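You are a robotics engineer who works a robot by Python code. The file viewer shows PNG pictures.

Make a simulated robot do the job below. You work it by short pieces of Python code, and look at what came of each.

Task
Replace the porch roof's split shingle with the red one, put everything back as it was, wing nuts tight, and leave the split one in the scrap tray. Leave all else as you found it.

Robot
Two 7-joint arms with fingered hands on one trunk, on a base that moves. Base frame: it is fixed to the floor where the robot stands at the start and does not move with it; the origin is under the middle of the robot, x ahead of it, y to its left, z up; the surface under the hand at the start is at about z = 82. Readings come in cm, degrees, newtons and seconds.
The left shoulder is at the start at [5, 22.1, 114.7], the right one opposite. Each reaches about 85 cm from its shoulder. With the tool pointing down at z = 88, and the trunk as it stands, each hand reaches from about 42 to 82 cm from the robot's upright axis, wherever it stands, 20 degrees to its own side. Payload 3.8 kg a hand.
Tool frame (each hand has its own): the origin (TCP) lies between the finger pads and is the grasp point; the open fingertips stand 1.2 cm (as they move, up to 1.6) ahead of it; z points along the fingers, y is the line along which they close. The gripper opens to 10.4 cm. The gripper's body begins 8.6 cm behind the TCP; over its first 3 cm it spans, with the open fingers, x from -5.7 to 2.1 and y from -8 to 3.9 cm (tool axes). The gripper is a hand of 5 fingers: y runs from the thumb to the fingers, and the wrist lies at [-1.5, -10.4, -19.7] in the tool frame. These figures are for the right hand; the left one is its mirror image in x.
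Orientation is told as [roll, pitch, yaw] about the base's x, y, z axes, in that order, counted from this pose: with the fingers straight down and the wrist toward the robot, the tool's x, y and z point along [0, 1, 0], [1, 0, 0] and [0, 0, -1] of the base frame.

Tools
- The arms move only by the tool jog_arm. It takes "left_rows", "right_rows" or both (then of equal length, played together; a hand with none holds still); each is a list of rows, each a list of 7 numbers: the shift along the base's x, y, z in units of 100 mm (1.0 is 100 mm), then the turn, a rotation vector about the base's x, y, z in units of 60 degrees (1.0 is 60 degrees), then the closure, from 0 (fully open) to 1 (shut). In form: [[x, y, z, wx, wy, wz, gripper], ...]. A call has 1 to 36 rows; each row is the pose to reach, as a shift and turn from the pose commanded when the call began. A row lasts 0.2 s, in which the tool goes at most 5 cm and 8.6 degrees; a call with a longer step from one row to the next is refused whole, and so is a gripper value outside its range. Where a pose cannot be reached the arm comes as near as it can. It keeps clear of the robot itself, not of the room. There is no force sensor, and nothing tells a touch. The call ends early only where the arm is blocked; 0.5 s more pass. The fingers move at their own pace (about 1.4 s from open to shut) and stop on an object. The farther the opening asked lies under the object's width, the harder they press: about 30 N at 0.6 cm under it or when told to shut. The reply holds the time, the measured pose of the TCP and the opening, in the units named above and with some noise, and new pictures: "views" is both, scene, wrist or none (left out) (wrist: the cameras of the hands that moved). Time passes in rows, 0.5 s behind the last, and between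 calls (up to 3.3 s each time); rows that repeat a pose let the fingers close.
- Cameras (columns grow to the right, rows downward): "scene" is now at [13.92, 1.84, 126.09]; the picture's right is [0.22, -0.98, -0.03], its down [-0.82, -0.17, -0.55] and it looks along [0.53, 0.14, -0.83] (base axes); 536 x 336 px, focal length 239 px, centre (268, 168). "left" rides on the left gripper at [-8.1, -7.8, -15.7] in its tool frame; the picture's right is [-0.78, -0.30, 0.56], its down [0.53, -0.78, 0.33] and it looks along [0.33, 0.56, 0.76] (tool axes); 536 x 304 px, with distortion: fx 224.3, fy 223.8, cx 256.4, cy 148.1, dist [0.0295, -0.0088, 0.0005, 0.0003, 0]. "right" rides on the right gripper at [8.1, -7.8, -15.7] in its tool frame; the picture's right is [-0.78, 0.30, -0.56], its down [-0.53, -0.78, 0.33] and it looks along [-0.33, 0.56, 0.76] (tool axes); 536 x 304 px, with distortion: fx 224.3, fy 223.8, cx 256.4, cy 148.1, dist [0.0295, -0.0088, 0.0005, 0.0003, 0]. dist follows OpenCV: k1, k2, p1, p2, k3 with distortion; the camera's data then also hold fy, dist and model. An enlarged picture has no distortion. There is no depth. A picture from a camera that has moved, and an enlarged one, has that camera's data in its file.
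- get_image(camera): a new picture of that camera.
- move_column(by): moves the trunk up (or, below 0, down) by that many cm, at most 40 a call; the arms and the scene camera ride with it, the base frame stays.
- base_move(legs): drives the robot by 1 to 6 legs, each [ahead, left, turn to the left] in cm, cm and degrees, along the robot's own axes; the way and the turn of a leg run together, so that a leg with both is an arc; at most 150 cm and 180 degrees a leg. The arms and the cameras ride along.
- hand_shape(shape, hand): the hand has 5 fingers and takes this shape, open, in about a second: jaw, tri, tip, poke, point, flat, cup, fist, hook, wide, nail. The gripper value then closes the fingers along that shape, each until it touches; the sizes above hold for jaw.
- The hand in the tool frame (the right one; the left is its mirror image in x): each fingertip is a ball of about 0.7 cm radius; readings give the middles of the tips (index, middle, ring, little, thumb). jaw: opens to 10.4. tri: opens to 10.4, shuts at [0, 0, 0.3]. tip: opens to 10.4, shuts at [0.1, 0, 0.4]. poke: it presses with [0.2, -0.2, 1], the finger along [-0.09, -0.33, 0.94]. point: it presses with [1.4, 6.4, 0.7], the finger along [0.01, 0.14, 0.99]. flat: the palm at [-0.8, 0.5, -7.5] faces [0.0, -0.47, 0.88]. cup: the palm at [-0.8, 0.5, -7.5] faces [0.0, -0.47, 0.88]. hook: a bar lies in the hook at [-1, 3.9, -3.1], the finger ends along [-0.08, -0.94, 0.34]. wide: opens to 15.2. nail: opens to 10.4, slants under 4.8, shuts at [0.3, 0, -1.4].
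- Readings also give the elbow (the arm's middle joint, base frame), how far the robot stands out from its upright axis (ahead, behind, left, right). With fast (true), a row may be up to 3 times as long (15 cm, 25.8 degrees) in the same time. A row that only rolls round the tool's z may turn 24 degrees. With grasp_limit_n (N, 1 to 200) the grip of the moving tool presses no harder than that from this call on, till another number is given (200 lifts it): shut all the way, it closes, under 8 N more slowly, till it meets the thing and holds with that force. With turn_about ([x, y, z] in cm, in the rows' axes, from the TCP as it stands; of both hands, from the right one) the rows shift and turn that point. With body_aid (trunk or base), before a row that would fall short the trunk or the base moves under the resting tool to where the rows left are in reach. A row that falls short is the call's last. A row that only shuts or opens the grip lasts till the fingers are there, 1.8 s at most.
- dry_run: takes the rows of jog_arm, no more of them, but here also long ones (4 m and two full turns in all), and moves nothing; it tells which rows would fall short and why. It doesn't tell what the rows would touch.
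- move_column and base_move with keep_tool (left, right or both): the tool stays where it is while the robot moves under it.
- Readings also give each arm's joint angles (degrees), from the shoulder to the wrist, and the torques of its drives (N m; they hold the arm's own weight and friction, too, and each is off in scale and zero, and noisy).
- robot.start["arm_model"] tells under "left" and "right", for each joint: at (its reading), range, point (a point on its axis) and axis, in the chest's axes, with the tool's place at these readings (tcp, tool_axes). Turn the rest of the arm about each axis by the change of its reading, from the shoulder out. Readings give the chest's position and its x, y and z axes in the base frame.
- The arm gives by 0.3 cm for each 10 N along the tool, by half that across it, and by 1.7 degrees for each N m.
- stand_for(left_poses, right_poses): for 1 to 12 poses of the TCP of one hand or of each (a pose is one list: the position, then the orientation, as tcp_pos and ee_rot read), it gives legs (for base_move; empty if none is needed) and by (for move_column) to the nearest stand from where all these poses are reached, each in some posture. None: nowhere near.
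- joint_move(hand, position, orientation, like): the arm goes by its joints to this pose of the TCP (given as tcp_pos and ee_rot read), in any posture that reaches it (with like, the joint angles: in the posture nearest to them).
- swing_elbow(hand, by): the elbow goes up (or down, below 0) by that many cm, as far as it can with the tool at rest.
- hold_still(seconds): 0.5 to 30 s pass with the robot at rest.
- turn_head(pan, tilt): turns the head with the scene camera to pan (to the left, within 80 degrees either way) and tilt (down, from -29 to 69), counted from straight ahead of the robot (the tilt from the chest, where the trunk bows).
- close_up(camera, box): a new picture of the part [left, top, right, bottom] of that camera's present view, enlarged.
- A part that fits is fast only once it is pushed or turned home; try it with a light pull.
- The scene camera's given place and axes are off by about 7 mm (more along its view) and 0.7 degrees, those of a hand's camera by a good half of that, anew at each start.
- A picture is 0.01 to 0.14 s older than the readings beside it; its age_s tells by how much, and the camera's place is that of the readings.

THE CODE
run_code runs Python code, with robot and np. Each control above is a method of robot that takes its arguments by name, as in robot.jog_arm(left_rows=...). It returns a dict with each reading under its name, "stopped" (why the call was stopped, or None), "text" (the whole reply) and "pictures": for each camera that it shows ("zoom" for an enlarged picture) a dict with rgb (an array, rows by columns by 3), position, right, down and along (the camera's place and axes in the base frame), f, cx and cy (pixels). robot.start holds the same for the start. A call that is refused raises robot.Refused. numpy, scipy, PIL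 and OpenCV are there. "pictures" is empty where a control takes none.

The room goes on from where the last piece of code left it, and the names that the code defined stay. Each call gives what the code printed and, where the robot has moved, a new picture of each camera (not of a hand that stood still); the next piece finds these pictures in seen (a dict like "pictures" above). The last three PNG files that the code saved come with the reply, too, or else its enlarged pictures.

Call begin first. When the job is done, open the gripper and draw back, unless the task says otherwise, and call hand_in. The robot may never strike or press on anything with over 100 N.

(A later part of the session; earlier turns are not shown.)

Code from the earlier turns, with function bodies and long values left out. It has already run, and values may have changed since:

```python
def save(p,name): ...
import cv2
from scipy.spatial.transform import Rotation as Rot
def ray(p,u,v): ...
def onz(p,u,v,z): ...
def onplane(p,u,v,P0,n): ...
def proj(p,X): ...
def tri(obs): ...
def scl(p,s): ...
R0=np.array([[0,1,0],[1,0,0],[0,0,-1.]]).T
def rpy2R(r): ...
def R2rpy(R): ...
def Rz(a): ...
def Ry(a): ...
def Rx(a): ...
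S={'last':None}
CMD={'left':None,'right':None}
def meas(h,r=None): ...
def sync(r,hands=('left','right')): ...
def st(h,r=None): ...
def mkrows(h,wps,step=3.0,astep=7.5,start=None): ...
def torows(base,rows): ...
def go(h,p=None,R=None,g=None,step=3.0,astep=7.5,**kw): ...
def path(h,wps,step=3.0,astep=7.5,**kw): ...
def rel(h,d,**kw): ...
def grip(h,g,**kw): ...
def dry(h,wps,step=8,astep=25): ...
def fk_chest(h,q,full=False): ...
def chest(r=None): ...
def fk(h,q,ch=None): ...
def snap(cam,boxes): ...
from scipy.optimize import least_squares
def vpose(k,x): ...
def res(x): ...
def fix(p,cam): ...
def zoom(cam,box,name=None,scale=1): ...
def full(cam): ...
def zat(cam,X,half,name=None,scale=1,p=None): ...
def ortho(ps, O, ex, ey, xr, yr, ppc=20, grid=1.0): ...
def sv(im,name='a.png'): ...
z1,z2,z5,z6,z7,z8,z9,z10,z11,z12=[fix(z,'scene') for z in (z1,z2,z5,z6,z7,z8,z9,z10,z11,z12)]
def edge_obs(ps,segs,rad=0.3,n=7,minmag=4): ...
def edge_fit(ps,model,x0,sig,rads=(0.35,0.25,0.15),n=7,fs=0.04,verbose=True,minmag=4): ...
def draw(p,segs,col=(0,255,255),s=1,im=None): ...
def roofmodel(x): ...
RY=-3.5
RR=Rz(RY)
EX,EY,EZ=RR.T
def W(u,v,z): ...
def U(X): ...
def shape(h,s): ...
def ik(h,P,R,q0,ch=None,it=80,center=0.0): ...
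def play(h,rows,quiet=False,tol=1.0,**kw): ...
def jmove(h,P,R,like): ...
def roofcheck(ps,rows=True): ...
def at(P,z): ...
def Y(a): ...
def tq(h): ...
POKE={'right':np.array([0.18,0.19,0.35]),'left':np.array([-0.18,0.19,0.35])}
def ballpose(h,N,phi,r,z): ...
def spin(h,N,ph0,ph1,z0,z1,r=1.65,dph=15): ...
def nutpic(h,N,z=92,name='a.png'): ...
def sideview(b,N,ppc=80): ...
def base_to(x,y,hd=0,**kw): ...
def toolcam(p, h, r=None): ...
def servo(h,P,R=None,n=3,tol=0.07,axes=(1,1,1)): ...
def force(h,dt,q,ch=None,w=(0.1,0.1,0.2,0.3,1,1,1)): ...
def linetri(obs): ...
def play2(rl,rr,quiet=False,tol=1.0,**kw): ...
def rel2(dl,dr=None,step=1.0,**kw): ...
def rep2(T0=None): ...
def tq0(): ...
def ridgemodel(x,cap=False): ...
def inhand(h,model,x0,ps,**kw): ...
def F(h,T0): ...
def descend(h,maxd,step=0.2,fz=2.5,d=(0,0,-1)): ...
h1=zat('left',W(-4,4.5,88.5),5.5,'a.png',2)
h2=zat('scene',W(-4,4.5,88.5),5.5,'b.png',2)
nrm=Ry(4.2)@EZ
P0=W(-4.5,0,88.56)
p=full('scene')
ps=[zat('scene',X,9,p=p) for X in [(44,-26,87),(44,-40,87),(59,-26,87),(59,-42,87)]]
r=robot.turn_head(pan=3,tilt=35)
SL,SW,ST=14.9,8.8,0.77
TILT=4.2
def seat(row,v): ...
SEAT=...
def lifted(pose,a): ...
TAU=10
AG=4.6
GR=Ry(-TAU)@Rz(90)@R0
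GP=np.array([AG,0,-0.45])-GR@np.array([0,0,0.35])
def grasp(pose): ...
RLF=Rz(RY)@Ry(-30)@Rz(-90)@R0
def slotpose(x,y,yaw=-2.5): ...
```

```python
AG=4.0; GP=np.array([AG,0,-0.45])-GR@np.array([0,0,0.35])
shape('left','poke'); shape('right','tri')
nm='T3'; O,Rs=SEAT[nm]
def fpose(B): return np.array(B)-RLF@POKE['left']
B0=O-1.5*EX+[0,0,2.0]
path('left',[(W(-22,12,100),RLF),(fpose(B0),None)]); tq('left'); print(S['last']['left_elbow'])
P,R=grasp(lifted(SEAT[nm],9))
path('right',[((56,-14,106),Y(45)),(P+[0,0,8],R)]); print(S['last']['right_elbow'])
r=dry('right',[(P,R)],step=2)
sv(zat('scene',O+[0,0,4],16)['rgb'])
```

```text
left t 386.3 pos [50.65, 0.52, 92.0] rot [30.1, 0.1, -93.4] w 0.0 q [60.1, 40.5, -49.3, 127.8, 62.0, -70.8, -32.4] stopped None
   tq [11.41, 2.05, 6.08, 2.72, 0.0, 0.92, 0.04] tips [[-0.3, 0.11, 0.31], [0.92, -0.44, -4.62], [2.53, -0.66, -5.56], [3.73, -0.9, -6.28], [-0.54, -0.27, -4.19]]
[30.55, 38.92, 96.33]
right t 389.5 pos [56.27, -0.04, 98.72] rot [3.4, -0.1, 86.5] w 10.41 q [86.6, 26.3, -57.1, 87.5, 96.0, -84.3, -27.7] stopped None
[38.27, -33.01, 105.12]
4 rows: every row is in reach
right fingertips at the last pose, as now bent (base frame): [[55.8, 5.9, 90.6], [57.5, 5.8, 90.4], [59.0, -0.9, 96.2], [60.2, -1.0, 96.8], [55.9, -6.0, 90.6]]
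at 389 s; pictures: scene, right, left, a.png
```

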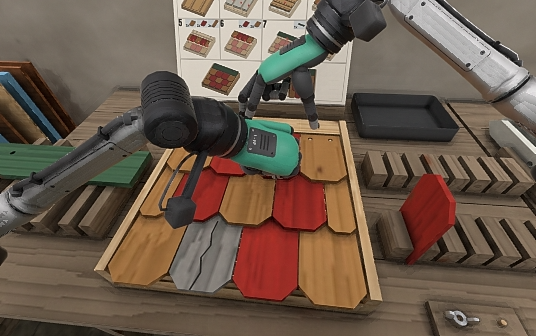

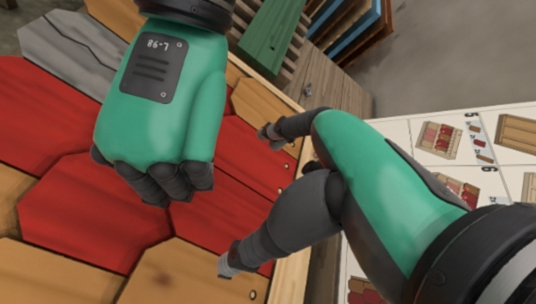

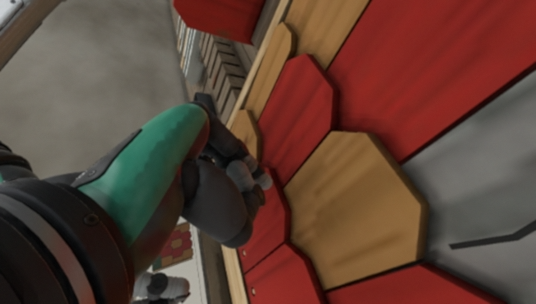

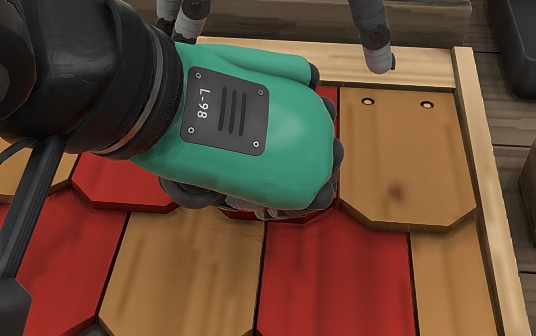

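```python
RLF=Rz(RY)@Ry(-34)@Rz(-90)@R0
def ball(h='left'):
    P,R=meas(h); return P+R@np.array(S['last'][h+'_fingertips'][0])
def ballrep(T0): print('   ball',U(ball()),'F',F('left',T0)@RR,S['last']['left_fingertips'][0])
go('left',fpose(O-1.2*EX+[0,0,0.9]),RLF,step=1,quiet=True); servo('left',fpose(O-1.2*EX+[0,0,0.7]),RLF)
T0=tq0(); ballrep(T0)
descend('left',1.4,step=0.15,fz=2.0); ballrep(T0)
for i in range(7):
    rel('left',0.15*EX,quiet=True); ballrep(T0)
    if (F('left',T0)@RR)[0]<-4: break
l1=zat('left',ball(),3.5); sv(l1['rgb'])
```

```text
left t 392.0 pos [50.89, 0.55, 90.72] rot [34.0, -0.3, -93.4] w 0.0 q [57.5, 42.5, -51.0, 129.4, 56.8, -66.0, -33.4] stopped None
   ball [-19.11  -4.53  90.3 ] F [0. 0. 0.] [-0.3, 0.11, 0.31]
descend [(90.52, 0.8), (90.53, 0.4), (90.28, 0.1), (90.1, 0.3), (90.11, 0.6), (89.86, 2.8)]
   ball [-19.03  -4.23  89.53] F [0.43 1.15 2.84] [-0.16, -0.14, 0.29]
   ball [-19.04  -4.39  89.48] F [-0.87  1.5   3.17] [-0.21, -0.02, 0.36]
   ball [-18.87  -4.34  89.55] F [-0.37  0.31  3.57] [-0.21, -0.02, 0.36]
   ball [-18.78  -4.52  89.65] F [-2.76  1.55  3.24] [-0.2, 0.1, 0.31]
   ball [-18.76  -4.53  89.66] F [-5.83  0.65  3.32] [-0.2, 0.1, 0.31]
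at 398 s; pictures: scene, left, a.png
```

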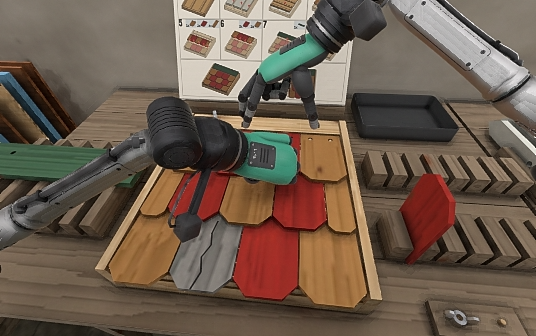

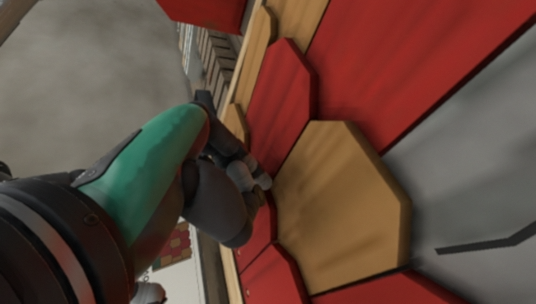

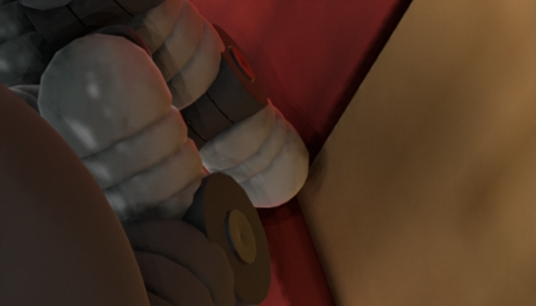

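```python
def lift_tail(pose,a0,a1,T0,fpush=5.0,da=1.5):
    a=a0
    while abs(a-a1)>1e-6:
        b=a+np.clip(a1-a,-da,da); d=lifted(pose,b)[0]-lifted(pose,a)[0]
        f=(F('left',T0)@RR)[0]; d=d+EX*np.clip((fpush+f)/25*0.6,-0.08,0.08)
        rel('left',d,step=0.15,quiet=True); a=b; print(a,end=''); ballrep(T0)
lift_tail(SEAT[nm],0,4.5,T0)
l1=zat('left',ball(),7); r1=zat('right',O+[4,0,0],9); sv(np.hstack([l1['rgb'],r1['rgb']]))
```

```text
1.5   ball [-18.73  -3.81  90.13] F [-1.93 -0.05 -0.54] [-0.28, -0.59, -0.03]
3.0   ball [-18.47  -4.34  90.26] F [ 0.29  0.13 -0.64] [-0.28, -0.21, 0.19]
4.5   ball [-18.27  -4.29  90.65] F [ 0.53 -0.14 -0.46] [-0.29, -0.11, 0.29]
at 401 s; pictures: scene, left, a.png
```

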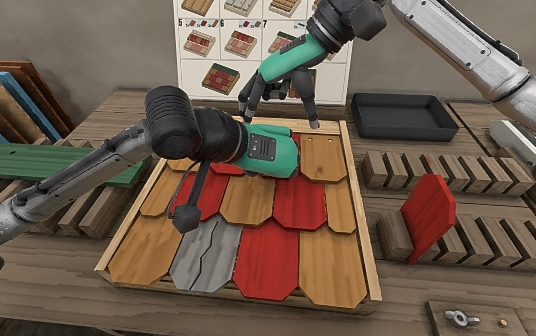

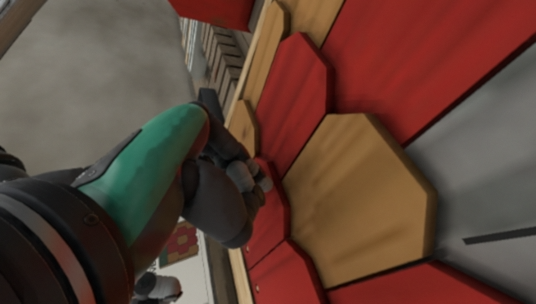

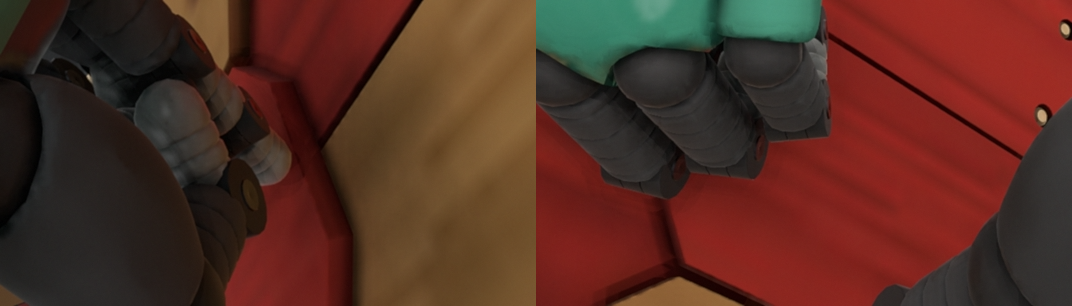

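```python
go('left',CMD['left'][0]-3*EX+[0,0,4],quiet=True)
shape('left','point'); r=robot.hold_still(seconds=0.6); S['last']=r; tq('left')
PT=np.array(r['left_fingertips'][0])
RLF=Rz(RY)@Ry(-28)@Rz(-95)@R0
def fpose(B): return np.array(B)-RLF@PT
go('left',fpose(O-3*EX+[0,0,3]),RLF,step=1.5,quiet=True); servo('left',fpose(O-3*EX+[0,0,0.8]),RLF); print(S['last']['left_elbow'])
T0=tq0(); ballrep(T0)
descend('left',1.4,step=0.15,fz=3.5); ballrep(T0)
for i in range(6):
    rel('left',0.15*EX,quiet=True); ballrep(T0)
l1=zat('left',ball(),3.5); sv(l1['rgb'])
```

```text
tq [11.49, 1.37, 5.91, 1.77, -0.18, 0.88, 0.11] tips [[-1.47, 6.32, -0.07], [1.03, -0.72, -5.73], [2.54, -1.03, -6.32], [3.74, -0.91, -6.58], [-1.83, 3.1, -2.76]]
left t 407.2 pos [51.11, 6.62, 91.14] rot [27.8, 2.4, -97.8] w 9.6 q [57.4, 50.2, -43.9, 126.2, 75.5, -69.7, -46.1] stopped None
[27.54, 42.87, 97.82]
   ball [-20.99  -4.52  90.25] F [0. 0. 0.] [-1.47, 6.32, -0.07]
descend [(91.2, 1.2), (90.95, 0.2), (90.76, -0.2), (90.64, 0.4), (90.63, 0.6), (90.47, 2.2), (90.43, 4.8)]
   ball [-20.93  -4.44  89.57] F [-0.65  1.03  4.85] [-1.41, 6.29, -0.01]
   ball [-20.88  -4.43  89.73] F [-1.17  1.76  5.85] [-1.36, 6.43, -0.02]
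   ball [-20.86  -4.61  89.53] F [-1.64  0.16  6.1 ] [-1.47, 6.3, 0.0]
   ball [-20.48  -4.55  89.68] F [-2.05 -0.3   5.02] [-1.38, 6.41, -0.06]
   ball [-20.55  -4.67  89.66] F [-1.44 -0.93  4.24] [-1.44, 6.37, -0.13]
   ball [-20.37  -4.63  89.6 ] F [-1.78 -0.79  5.06] [-1.37, 6.32, 0.02]
   ball [-20.25  -4.58  89.7 ] F [-1.79 -0.87  4.96] [-1.45, 6.19, -0.06]
at 415 s; pictures: scene, left, a.png
```

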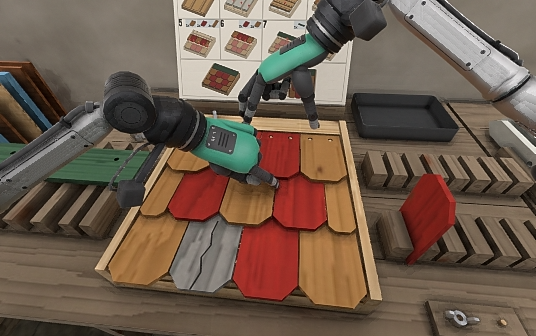

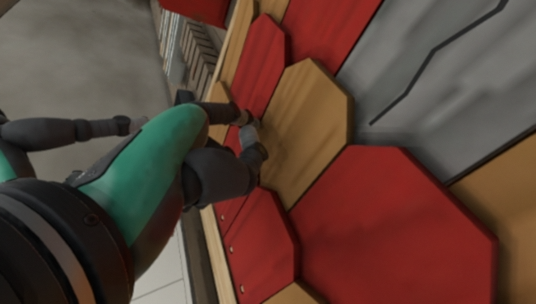

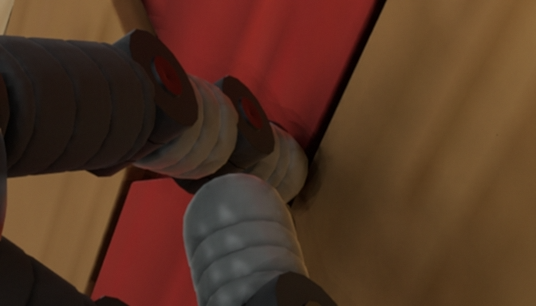

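```python
rel('left',(0,0,0.3),quiet=True); ballrep(T0)
rel('left',1.1*EX,quiet=True); ballrep(T0); T0=tq0()
descend('left',0.8,step=0.1,fz=2.0); ballrep(T0)
for i in range(8):
    rel('left',0.12*EX,quiet=True); ballrep(T0)
    if (F('left',T0)@RR)[0]<-5: break
l0=zat('left',ball(),3)
for i in range(6):
    rel('left',(0.01,0,0.1),quiet=True); ballrep(T0)
l1=zat('left',ball(),3); sv(np.hstack([l0['rgb'],l1['rgb']]))
```

```text
ball [-20.08  -4.37  89.56] F [ 0.12 -1.25  0.72] [-1.43, 6.12, 0.04]
   ball [-19.01  -4.28  89.54] F [ 0.21 -0.23 -1.  ] [-1.51, 6.18, 0.07]
descend [(90.4, 0.6), (90.37, 2.1)]
   ball [-18.9   -4.41  89.52] F [-0.36  0.31  2.13] [-1.28, 6.29, 0.01]
   ball [-18.99  -4.64  89.45] F [-0.16  0.49  1.83] [-1.38, 6.38, -0.05]
   ball [-18.86  -4.66  89.56] F [-0.88  0.27  1.47] [-1.38, 6.38, -0.07]
   ball [-18.5   -4.54  89.33] F [-0.69 -0.72  0.98] [-1.34, 6.28, 0.06]
   ball [-18.46  -4.53  89.34] F [-1.84  0.37  2.91] [-1.34, 6.28, 0.06]
   ball [-18.48  -4.59  89.44] F [-2.18 -0.66  1.25] [-1.52, 6.39, -0.03]
   ball [-18.6   -4.61  89.35] F [-3.15 -0.63  0.63] [-1.56, 6.46, -0.02]
   ball [-18.57  -4.5   89.47] F [-4.84 -0.74  1.52] [-1.47, 6.33, -0.12]
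   ball [-18.48  -4.58  89.46] F [-6.65 -0.24  1.74] [-1.4, 6.43, -0.1]
   ball [-18.34  -4.4   89.56] F [-6.85 -1.33 -0.09] [-1.45, 6.29, 0.01]
   ball [-18.34  -4.6   89.57] F [-6.83 -1.32 -0.78] [-1.41, 6.3, 0.03]
   ball [-18.4   -4.52  89.78] F [-6.71 -2.14 -1.04] [-1.31, 6.32, -0.01]
   ball [-18.14  -4.38  89.81] F [-6.54 -2.05 -0.64] [-1.29, 6.19, 0.05]
   ball [-18.16  -4.49  89.78] F [-5.27 -2.53 -2.35] [-1.29, 6.19, 0.05]
   ball [-18.25  -4.44  89.99] F [-5.58 -2.   -1.36] [-1.4, 6.3, 0.06]
at 427 s; pictures: scene, left, a.png
```

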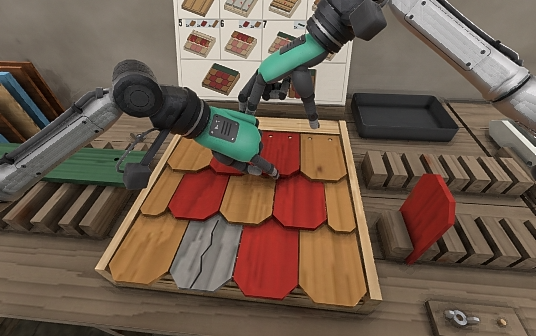

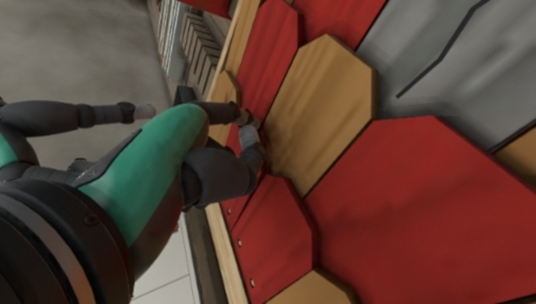

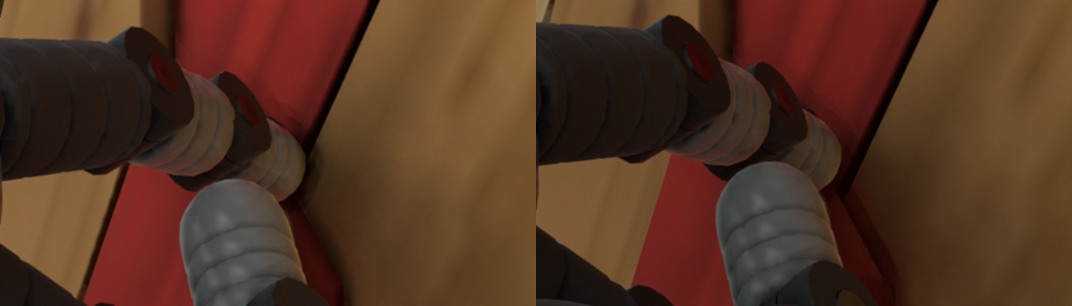

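```python
r1=zat('right',O+[3,0,0],7); s1=zat('scene',O+[1,0,0],7); sv(np.hstack([r1['rgb'],s1['rgb'][:306]]))
```

```text
at 427 s; pictures: a.png
```

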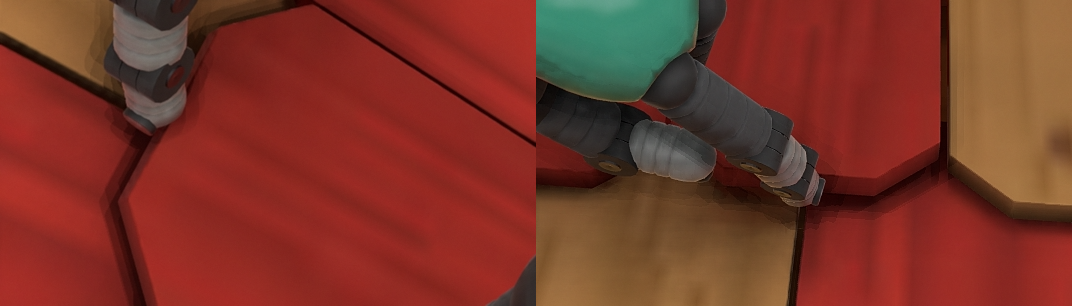

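```python
def lift_tail(pose,a0,a1,T0,fpush=5.0,da=1.0):
    a=a0
    while abs(a-a1)>1e-6:
        b=a+np.clip(a1-a,-da,da); d=lifted(pose,b)[0]-lifted(pose,a)[0]
        f=F('left',T0)@RR; d=d+EX*np.clip((fpush+f[0])/25*0.6,-0.08,0.08)+EY*np.clip(f[1]*0.03,-0.06,0.06)
        rel('left',d,step=0.15,quiet=True); a=b; print(a,end=''); ballrep(T0)
lift_tail(SEAT[nm],2,9,T0)
def shmodel(O,R,parts='all'):
    P=lambda a,b,z=0:O+R@np.array([a,b,z]); h=SW/2
    c=[P(0,h-2),P(0,-h+2),P(2,-h),P(SL,-h),P(SL,h),P(2,h)]
    sg=[(c[i],c[(i+1)%6]) for i in range(6)]
    if parts=='all':
        for s in (1,-1):
            k=[P(13.1+0.5*np.cos(t),s*2.25+0.5*np.sin(t)) for t in np.arange(9)*np.pi/4]; sg+=[(k[i],k[i+1]) for i in range(8)]
    return sg
r1=zat('right',O+[6,0,0],11); s1=zat('scene',O+[6,0,0],11); m=shmodel(*lifted(SEAT[nm],9))
sv(np.hstack([draw(r1,m),draw(s1,m)[:306]]))
```

```text
3.0   ball [-18.12  -4.44  90.29] F [-6.14 -0.95 -0.56] [-1.41, 6.15, 0.06]
4.0   ball [-18.18  -4.41  90.44] F [-6.53  0.34 -1.16] [-1.41, 6.15, 0.06]
5.0   ball [-18.22  -4.37  90.64] F [-6.9  -0.72 -2.65] [-1.41, 6.15, 0.06]
6.0   ball [-18.02  -4.46  90.96] F [-6.16 -0.75 -3.85] [-1.25, 6.16, 0.04]
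7.0   ball [-18.07  -4.49  90.94] F [-6.34 -2.16 -5.79] [-1.25, 6.16, 0.04]
8.0   ball [-17.97  -4.59  91.15] F [-6.02 -2.47 -8.36] [-1.25, 6.16, 0.04]
9.0   ball [-18.02  -4.62  91.37] F [-5.32 -3.45 -9.06] [-1.25, 6.16, 0.04]
at 433 s; pictures: scene, right, left, a.png
```

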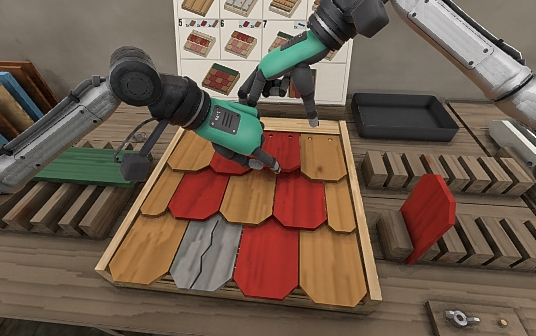

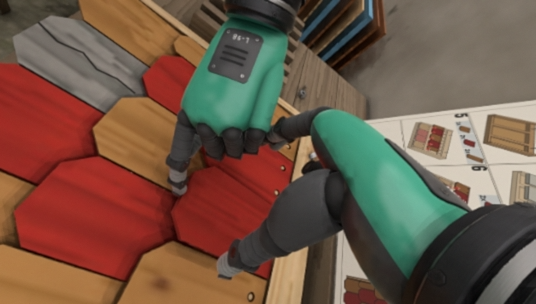

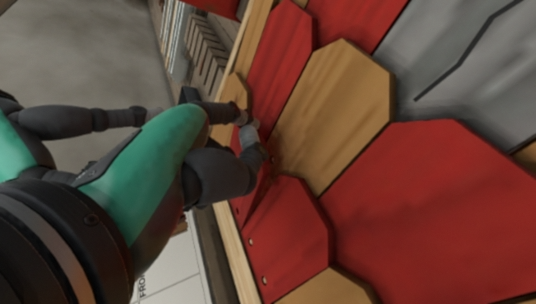

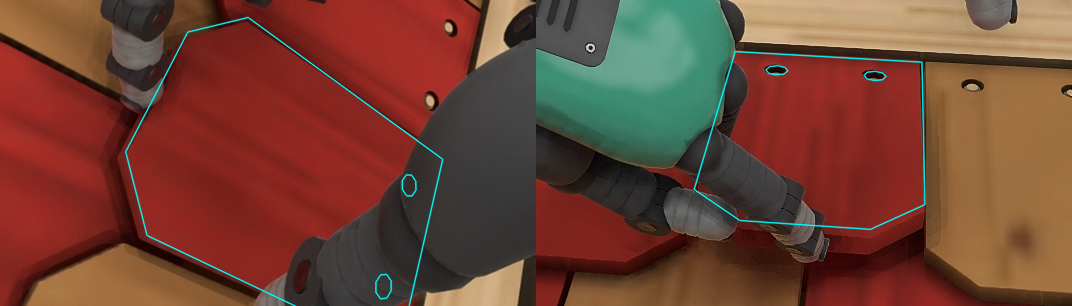

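```python
print(F('right',T0)@RR,S['last']['right_fingertips'],meas('right')[0],CMD['right'][0])
rel('right',1.5*EX+[0,0,1.5],step=0.5); ballrep(T0); print(F('right',T0)@RR)
r1=zat('right',O+[4,5,5],11); s1=zat('scene',O+[4,0,4],11); m=shmodel(*lifted(SEAT[nm],9))
sv(np.hstack([draw(r1,m),draw(s1,m)[:306]]))
```

```text
[4.02 4.95 7.61] [[0.84, 5.21, 0.54], [-0.93, 5.85, 0.36], [-2.46, -0.73, -5.52], [-3.63, -0.8, -6.2], [-0.06, -5.99, 0.16]] [56.39  0.09 99.25] [56.23  0.14 98.83]
right t 434.0 pos [57.68, -0.16, 100.33] rot [3.2, 0.0, 86.6] w 10.29 q [90.0, 24.7, -57.8, 82.5, 97.7, -85.3, -29.6] stopped None
   ball [-17.85  -4.74  91.69] F [-3.14 -0.11 -0.46] [-1.4, 6.22, 0.09]
[-0.35 -0.04 -0.22]
at 434 s; pictures: scene, right, left, a.png
```

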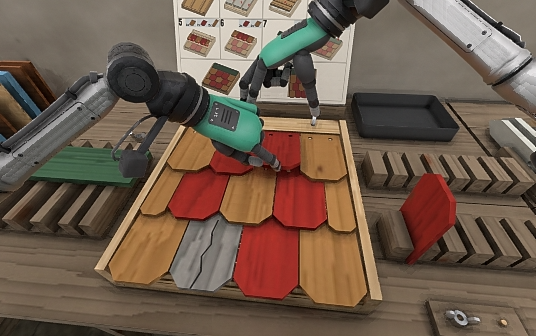

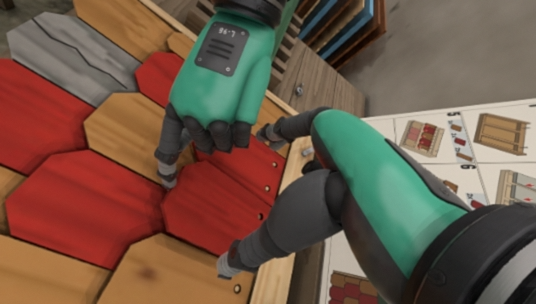

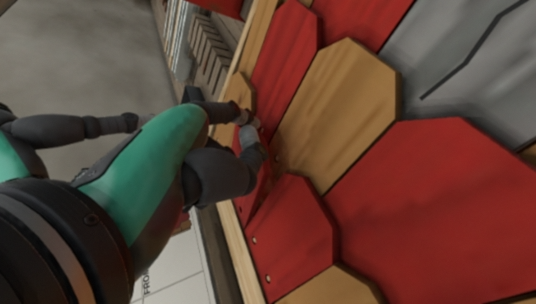

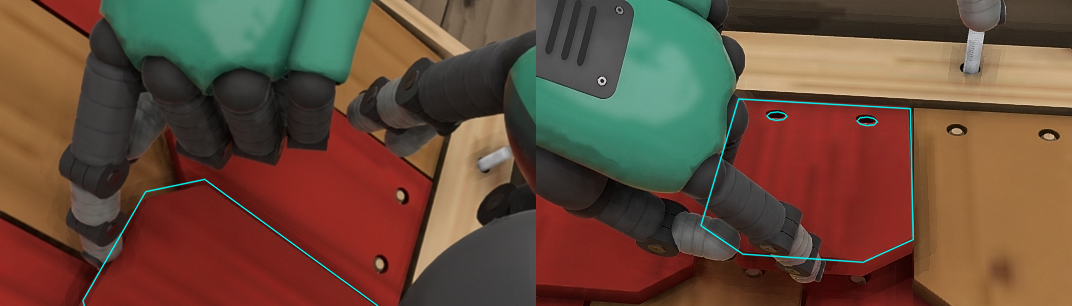

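```python
def lean_left(t0,t1,yaw=-95,n=4,dz=-0.15):
    global RLF,T0
    for i in range(1,n+1):
        B=CMD['left'][0]+CMD['left'][1]@PT; dR=Rz(RY)@Ry(-(t1-t0)/n)@Rz(-RY); Rn=dR@CMD['left'][1]
        go('left',B+[0,0,dz/n]-Rn@PT,Rn,astep=2,quiet=True); ballrep(T0)
rel('left',0.08*EX,quiet=True); ballrep(T0)
lean_left(28,44)
r1=zat('right',O+[4,4,4],11); s1=zat('scene',O+[4,0,4],11); m=shmodel(*lifted(SEAT[nm],9))
sv(np.hstack([draw(r1,m),draw(s1,m)[:306]])); print(S['last']['left_elbow'])
```

```text
ball [-17.98  -4.68  91.71] F [-4.   -0.13  0.11] [-1.51, 6.31, 0.01]
   ball [-18.02  -4.76  91.82] F [-5.19  0.02  0.44] [-1.34, 6.31, -0.1]
   ball [-17.86  -4.71  91.88] F [-6.53  0.1   0.93] [-1.34, 6.32, 0.03]
   ball [-17.87  -4.53  91.92] F [-6.17  0.52  1.99] [-1.37, 6.18, 0.01]
   ball [-18.02  -4.66  91.81] F [-5.81  0.16  0.73] [-1.44, 6.3, -0.02]
[26.52, 43.71, 97.63]
at 438 s; pictures: scene, left, a.png
```

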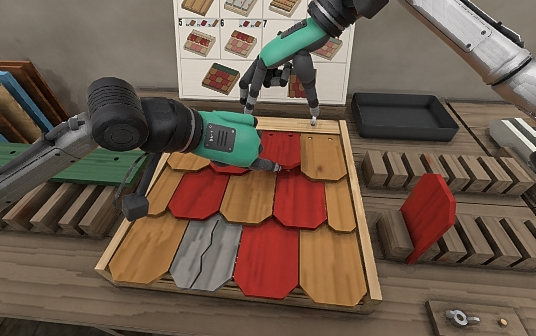

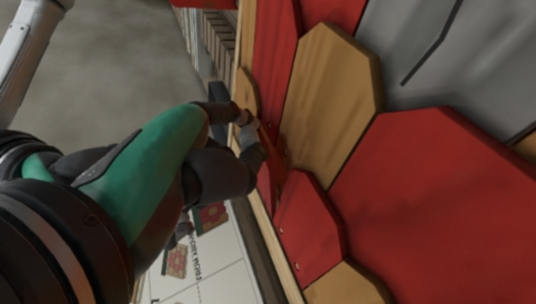

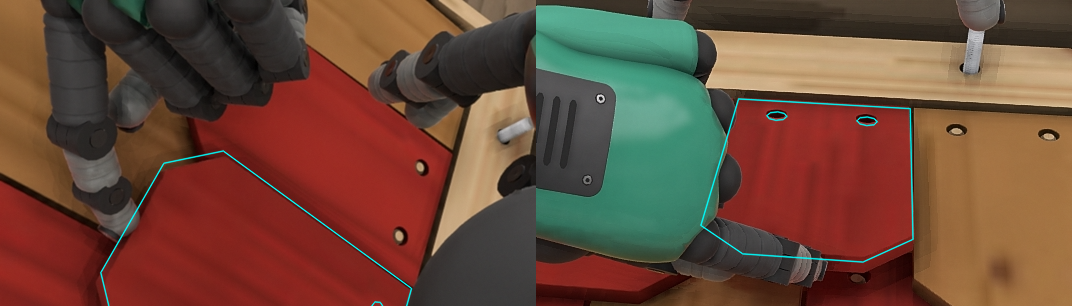

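```python
def poseplus(pose,x):
    O,R=pose; c=O+R@np.array([7.5,0,0]); R2=R@Rot.from_rotvec(np.radians(x[3:6])).as_matrix()
    return c+R@np.array(x[:3])-R2@np.array([7.5,0,0]),R2
def fitsh(ps,pose,sig=(.5,.5,.5,2,2,2),rads=(0.3,0.2,0.12),n=8,parts='all'):
    x=edge_fit(ps,lambda x:shmodel(*poseplus(pose,x),parts),np.zeros(6),sig,rads=rads,n=n); return poseplus(pose,x)
def reldesc(pose,ref):
    O,R=pose; O0,Rr=ref; hl=lambda O,R,s:O+R@np.array([13.1,s*2.25,-ST])
    print('   tail',(O-O0)@RR,'holeL',(hl(O,R,1)-hl(O0,Rr,1))@RR,'holeR',(hl(O,R,-1)-hl(O0,Rr,-1))@RR,'rot',np.degrees(Rot.from_matrix(Rr.T@R).as_rotvec()))
cur=fitsh([zat('right',O+[6,0,0],11),s1],lifted(SEAT[nm],9),sig=(.3,.3,.15,0.5,2,2)); reldesc(cur,SEAT[nm])
P,R=grasp(cur)
T1=tq0()
for off in ([1.5,0,6],[1.5,0,4],[1.5,0,2.5],[0.8,0,1.6],[0,0,1.2]):
    go('right',P+RR@np.array(off),R,step=1,quiet=True); print(U(meas('right')[0]),F('right',T1)@RR,F('left',T1)@RR)
    if np.linalg.norm(F('left',T1))>3: break
r1=zat('right',O+[4,4,4],11); s1=zat('scene',O+[4,0,4],11)
sv(np.hstack([r1['rgb'],s1['rgb'][:306]]))
```

```text
n 190 med 0.025 inl 0.92 x [ 0.36 -0.04 -0.04 -0.31  0.01 -0.14] sd [0.02 0.01 0.02 0.14 0.1  0.13]
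   tail [ 0.82 -0.02  2.18] holeL [ 0.39 -0.06  0.15] holeR [ 0.38 -0.06  0.17] rot [-0.32  9.01 -0.12]
[-11.74  -4.68  96.78] [ 0.02 -0.77  0.74] [-1.33  0.08  0.7 ]
[-11.89  -4.54  94.9 ] [-0.03 -0.32  0.08] [-0.71  0.27  0.57]
[-11.93  -4.62  93.23] [ 0.42 -0.35  0.25] [-1.67  0.46  1.48]
[-12.57  -4.76  92.32] [ 0.34 -0.21  0.29] [-1.26  0.33  1.1 ]
[-13.28  -4.72  91.93] [ 0.58 -0.1   0.08] [-0.83  0.    0.59]
at 443 s; pictures: scene, right, left, a.png
```

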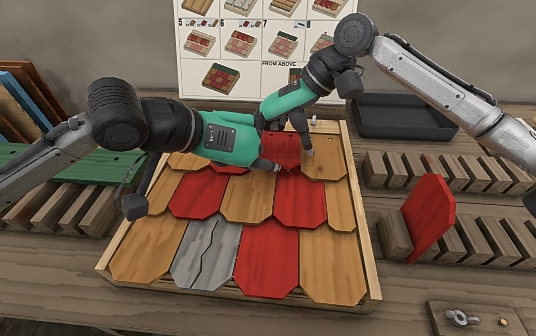

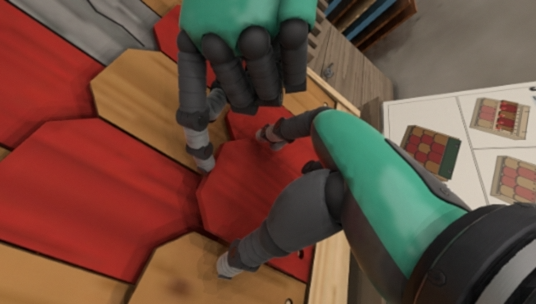

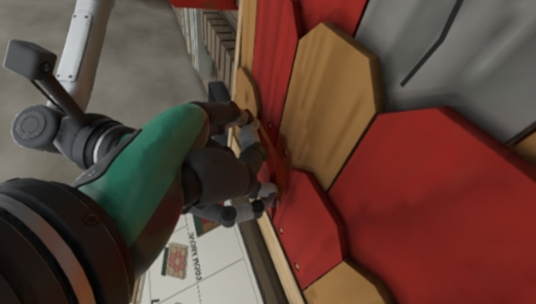

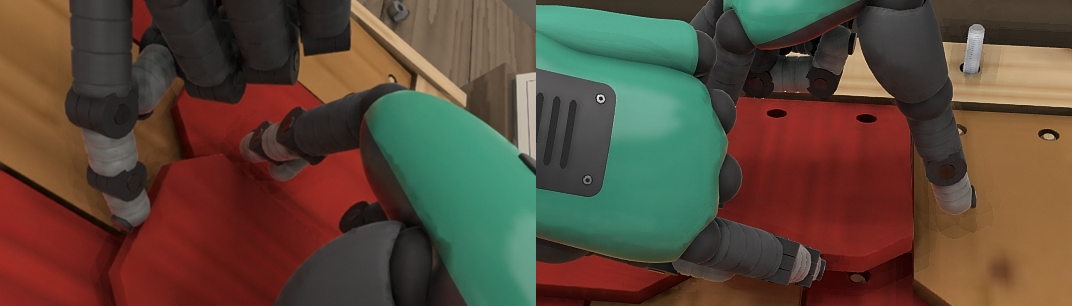

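```python
T1=tq0()
for dz in (0.6,0.2,0):
    rel('right',P+[0,0,dz]-meas('right')[0],quiet=True); print(U(meas('right')[0]),F('right',T1)@RR,F('left',T1)@RR)
print(U(P))
grip('right',1.0,grasp_limit_n=14); tq('right'); print(F('right',T1)@RR,F('left',T1)@RR)
r1=zat('right',P,8); s1=zat('scene',P,8); l1=zat('left',P+[0,4.5,0],4)
sv(np.hstack([r1['rgb'],s1['rgb'][:306]])); save(l1,'b.png')
```

```text
[-13.44  -4.43  91.37] [-0.52 -0.68  0.5 ] [-0.27  0.27  0.32]
[-13.16  -4.58  91.06] [-0.3  -0.43  0.3 ] [0.19 0.36 0.02]
[-13.44  -4.63  90.56] [-0.24 -0.11  0.4 ] [-0.45  0.34  0.68]
[-13.33  -4.53  90.71]
right t 446.3 pos [56.46, 0.05, 90.57] rot [3.1, 0.4, 86.5] w 9.32 q [80.1, 28.3, -62.0, 88.5, 92.5, -76.8, -31.9] stopped None
   tq [19.98, 0.15, 5.24, 1.13, 0.15, 0.26, 0.04] tips [[0.71, 5.31, 0.55], [-0.94, 4.96, 0.44], [-2.53, -0.7, -5.61], [-3.63, -0.8, -6.2], [0.01, -5.23, 0.43]]
[0.05 1.3  0.28] [-0.64 -0.33  0.49]
at 446 s; pictures: scene, right, a.png, b.png
```

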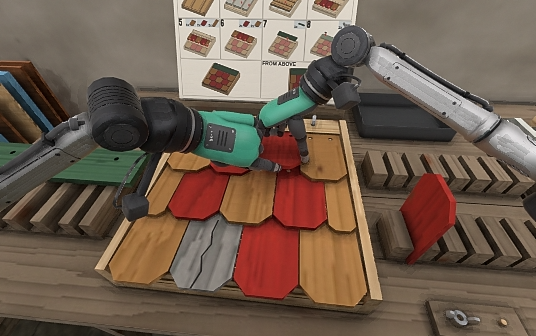

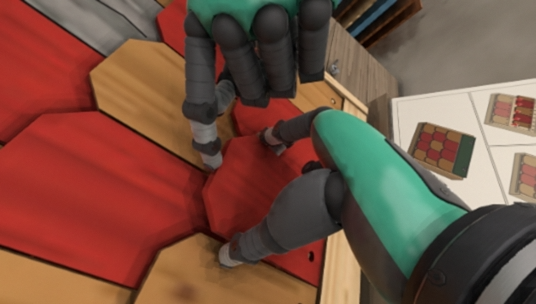

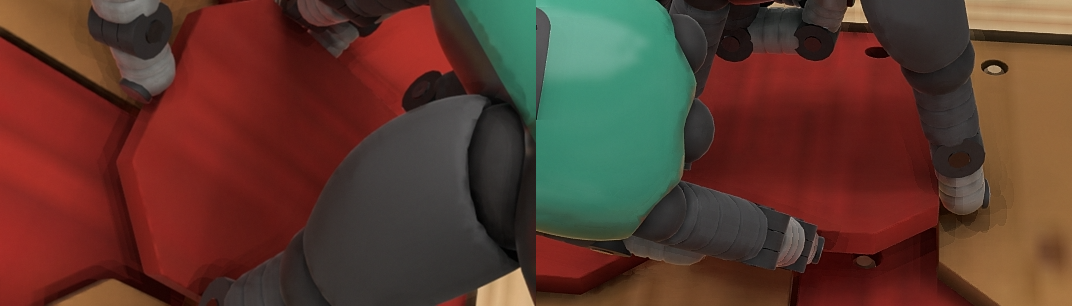

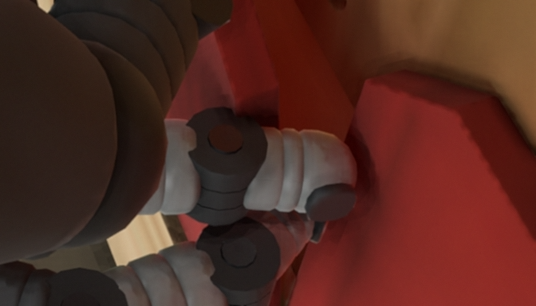

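```python
r=robot.hold_still(seconds=1.0); S['last']=r; tq('right'); print(r['right_grip_width'])
rel('left',-1.0*EX,step=0.3,quiet=True); rel('left',-4*EX+3*EY+[0,0,3],step=1.5,quiet=True)
T1=tq0()
for i in range(4):
    rel('right',[0,0,0.3]-0.04*EX,quiet=True); print(U(meas('right')[0]),F('right',T1)@RR)
tq('right')
P1,R1=meas('right'); r1=zat('right',P1,11); s1=zat('scene',P1+[3,0,0],10)
def held(h='right',G=None):
    P,R=meas(h); gp,gr=G or (GP,GR); Rs=R@gr.T; return P-Rs@gp,Rs
sv(np.hstack([draw(r1,shmodel(*held())),draw(s1,shmodel(*held()))[:306]]))
```

```text
tq [19.41, 0.08, 5.52, 1.63, 0.28, 0.61, -0.01] tips [[0.8, 5.16, 0.54], [-0.93, 4.9, 0.39], [-2.49, -0.58, -6.38], [-3.58, -0.68, -6.86], [0.03, -4.95, 0.32]]
9.18
[-13.39  -4.56  90.71] [ 2.02 -0.43 -0.77]
[-13.38  -4.56  91.04] [ 1.57 -1.11 -0.49]
[-13.46  -4.7   91.36] [ 2.03 -1.29 -0.17]
[-13.43  -4.56  91.68] [ 1.54 -1.36  0.2 ]
   tq [20.43, -0.44, 5.32, 1.12, 0.25, 0.58, 0.01] tips [[0.81, 5.18, 0.55], [-0.94, 4.79, 0.38], [-2.51, -0.47, -6.49], [-3.72, -0.58, -7.07], [-0.01, -4.95, 0.45]]
at 452 s; pictures: scene, right, left, a.png
```

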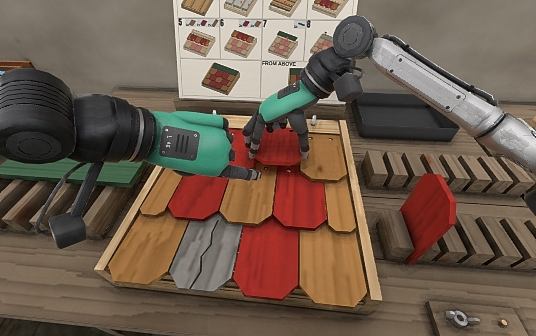

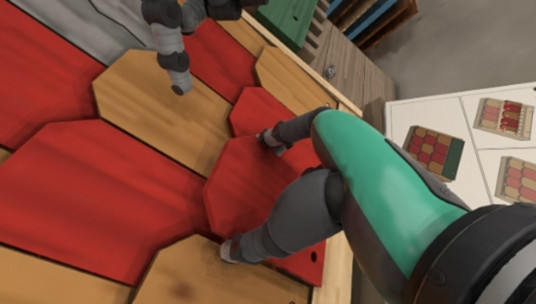

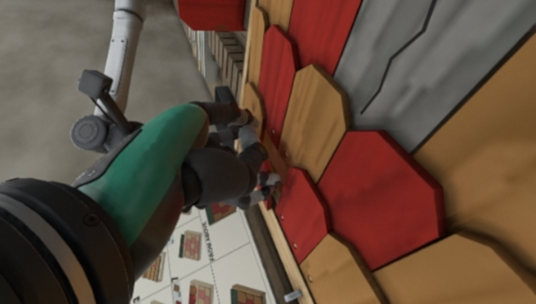

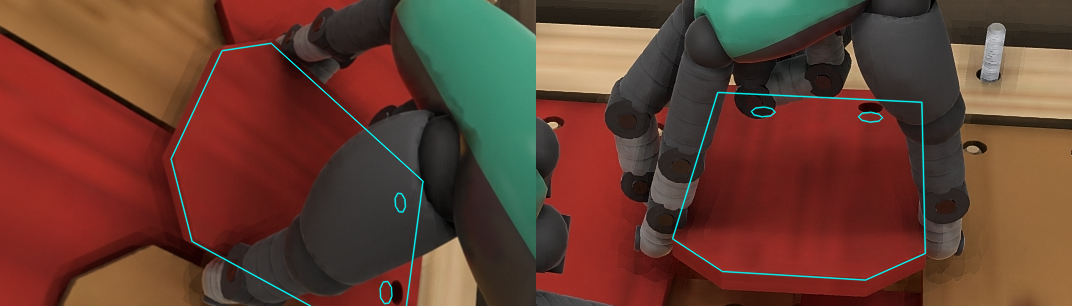

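```python
rel('right',(0,0,4),step=1,quiet=True)
def measure_held(G=None,extra=(),show=True,sig=(.5,.3,.3,2,3,2),rads=(0.35,0.2,0.12)):
    cur=held(G=G); c=cur[0]+cur[1]@np.array([7,0,0])
    ps=[zat('right',c,11),zat('scene',c,10)]+[zat(k,c,10) for k in extra]
    cur=fitsh(ps,cur,sig=sig,rads=rads); P,R=meas('right'); G=(cur[1].T@(P-cur[0]),cur[1].T@R)
    print('grip point',G[0],'rot dev',np.degrees(Rot.from_matrix(G[1]@GR.T).as_rotvec()))
    if show: sv(np.hstack([draw(ps[0],shmodel(*cur)),draw(ps[1],shmodel(*cur))[:306]]))
    return G,cur,ps
G,cur,ps=measure_held(G=(GP+[0.2,0,0],GR)); print(GP)
zz=[(z5,812,107),(z11,912,250)]; print('profile hole',tri(zz), 'profile top', tri([(z5,722,0),(z11,760,156)]), 'bar',tri([(z5,742,42),(z11,918,280)]))
```

```text
n 107 med 0.039 inl 0.77 x [-0.2   0.03  0.35 -0.84  0.39 -2.14] sd [0.03 0.02 0.02 0.19 0.08 0.22]
grip point [ 4.35 -0.14 -0.48] rot dev [ 0.84 -0.39  2.14]
[ 3.94  0.   -0.11]
profile hole (array([ 61.52, -55.53,  85.49]), [0.06, 0.06]) profile top (array([ 66.74, -50.17,  89.26]), [0.32, 0.32]) bar (array([ 68.74, -58.86,  82.14]), [2.98, 2.98])
at 454 s; pictures: scene, right, a.png
```

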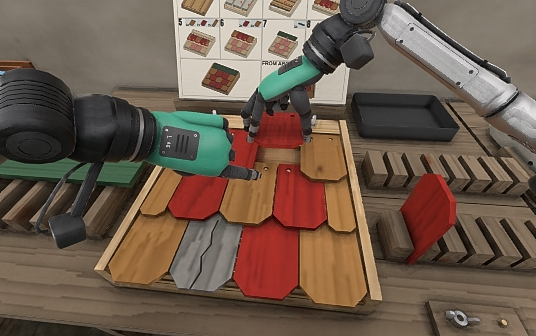

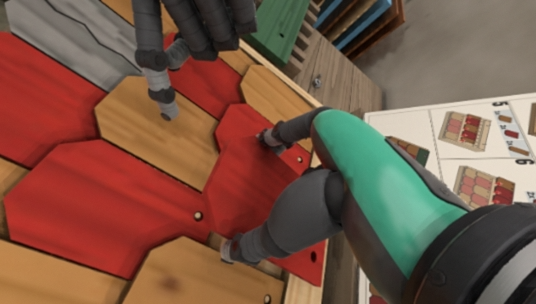

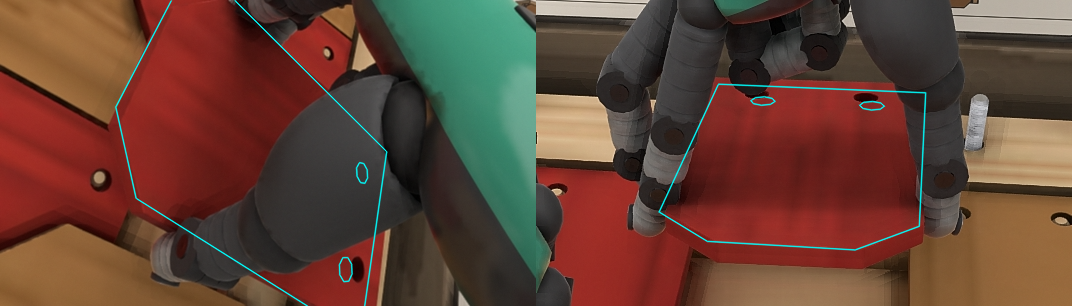

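```python
def find_hole(p,pose,s,search=1.3,ppc=20):
    O,R=pose; C=O+R@np.array([13.1,s*2.25,0]); hs=search+0.9
    im=ortho(p,C,R[:,0],R[:,1],(-hs,hs),(-hs,hs),ppc=ppc,grid=0).astype(np.float32)
    lg=np.log(im+6); n=int(0.85*ppc); yy,xx=np.mgrid[-n:n+1,-n:n+1]; rr=np.hypot(xx,yy)/ppc
    ki=((rr>0.3)&(rr<0.47)).astype(np.float32); ko=((rr>0.55)&(rr<0.8)).astype(np.float32); ki/=ki.sum(); ko/=ko.sum()
    fl=lambda a,k:cv2.filter2D(a,-1,k,borderType=cv2.BORDER_REPLICATE)
    mo=fl(lg,ko); so=np.sqrt(np.maximum(fl(lg*lg,ko)-mo*mo,0).sum(2))
    d=np.sqrt(np.maximum(fl(lg*lg,ki)-2*mo*fl(lg,ki)+mo*mo,0).sum(2))
    sc=d/(so+0.08); sc[fl((im.sum(2)==0).astype(np.float32),ko)>0]=0; sc[:n]=0;sc[-n:]=0;sc[:,:n]=0;sc[:,-n:]=0
    sc[mo[...,0]-mo[...,2]<0.35]*=S.get('greyok',0)
    i,j=np.unravel_index(np.argmax(sc),sc.shape); X=C+R[:,0]*(hs-i/ppc)+R[:,1]*(hs-j/ppc)
    return X,float(sc[i,j])
def fitsh2(ps,pose,sig=(.4,.3,.2,2,4,2),pivot=4.0,thr=3.0,verbose=True,rads=(0.25,0.15,0.1)):
    hs=[]
    for p in ps:
        for s in (1,-1):
            X,sc=find_hole(p,pose,s)
            if sc>thr: hs.append((p['position'],(X-p['position'])/np.linalg.norm(X-p['position']),s,p['cam'],round(sc,1)))
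    def pp(x):
        O,R=pose; c=O+R@np.array([pivot,0,0]); R2=R@Rot.from_rotvec(np.radians(x[3:6])).as_matrix()
        return c+R@np.array(x[:3])-R2@np.array([pivot,0,0]),R2
    def f(x):
        O,R=pp(x); return np.concatenate([np.cross(O+R@np.array([13.1,s*2.25,0])-o,d)/0.06 for o,d,s,_,_ in hs]+[x/np.array(sig)])
    x=least_squares(f,np.zeros(6),loss='soft_l1').x
    if verbose: print('holes',[h[2:] for h in hs],'init',x)
    return fitsh(ps,pp(x),sig=(.3,.3,.3,2,2,2),rads=rads)
def measure_held(G=None,extra=(),show=True,**kw):
    cur=held(G=G); c=cur[0]+cur[1]@np.array([7,0,0])
    pw=full('right'); ps=[zoom('right',[170,120,400,250]),zoom('right',[195,195,375,297]),zat('scene',c,9)]+[zat(k,c,10) for k in extra]
    cur=fitsh2(ps,cur,**kw); P,R=meas('right'); G=(cur[1].T@(P-cur[0]),cur[1].T@R)
    print('grip point',G[0],'rot dev',np.degrees(Rot.from_matrix(G[1]@GR.T).as_rotvec()))
    if show: sv(np.hstack([draw(p,shmodel(*cur))[:300,80:436] for p in ps[:3]]))
    return G,cur,ps
G,cur,ps=measure_held()
```

```text
holes [(-1, 'right', 9.6), (-1, 'scene', 8.5)] init [ 0.23  0.03  0.03 -0.13 -2.34  0.4 ]
n 203 med 0.024 inl 0.91 x [-0.19 -0.05  0.17 -0.98  0.99  0.02] sd [0.02 0.01 0.01 0.14 0.06 0.11]
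grip point [ 3.9   0.03 -0.36] rot dev [ 1.11  1.35 -0.4 ]
at 454 s; pictures: a.png
```

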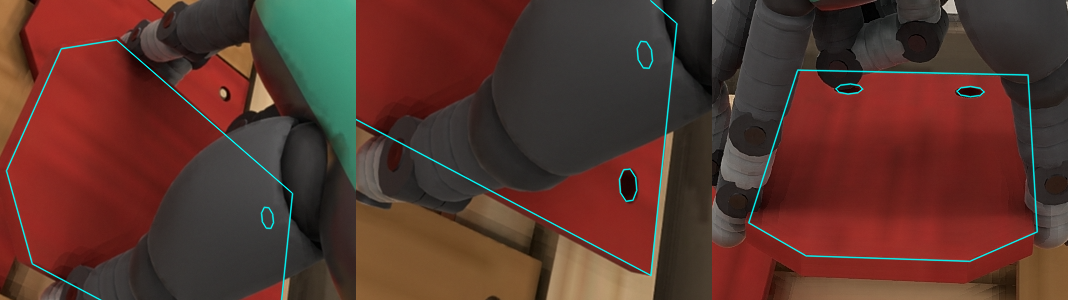

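```python
def gpose(pose,G): O,R=pose; return O+R@G[0],R@G[1]
def parkpose(rack,y):
    xe={2:55.6+(y+23.2)*0.0437,1:39.7+(y+20)*0.0437}[rack]; R=Rz(-2.5)
    return np.array([xe,y,87.0+ST])-R@np.array([5.7,0,0]),R
PARK={'T3':parkpose(2,-23.2),'T2':parkpose(2,-34.8),'T1':parkpose(2,-46.4)}
P,R=gpose(PARK['T3'],G)
path('right',[(at(CMD['right'][0],97),None),(at(P,97)+[1,0,0],R),(P+[0,0,2.5],None)],step=2); print(S['last']['right_elbow'])
servo('right',P+[0,0,1.2],R)
G2,cur,ps=measure_held(G); reldesc(cur,PARK['T3'])
```

```text
right t 457.4 pos [53.87, -23.24, 89.74] rot [-8.7, -1.1, 86.8] w 9.1 q [61.7, 67.7, -45.5, 106.5, 105.7, -72.5, -59.2] stopped None
[22.94, -48.78, 103.49]
right t 459.5 pos [53.78, -22.99, 88.61] rot [-8.6, -1.1, 87.2] w 9.23 q [60.4, 67.4, -46.0, 106.4, 105.1, -71.4, -60.3] stopped None
holes [(-1, 'right', 13.1), (1, 'scene', 16.0)] init [-0.06 -0.04 -0.02 -0.86  1.7   0.32]
n 236 med 0.022 inl 0.92 x [-0.03  0.04  0.02  0.7  -0.04  0.09] sd [0.01 0.01 0.01 0.12 0.07 0.09]
grip point [ 4.    0.04 -0.35] rot dev [ 1.29 -0.32 -0.77]
   tail [-0.12  0.05  1.31] holeL [-0.17  0.16  0.91] holeR [-0.13  0.16  0.93] rot [-0.17  1.71  0.51]
at 459 s; pictures: scene, right, a.png
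```

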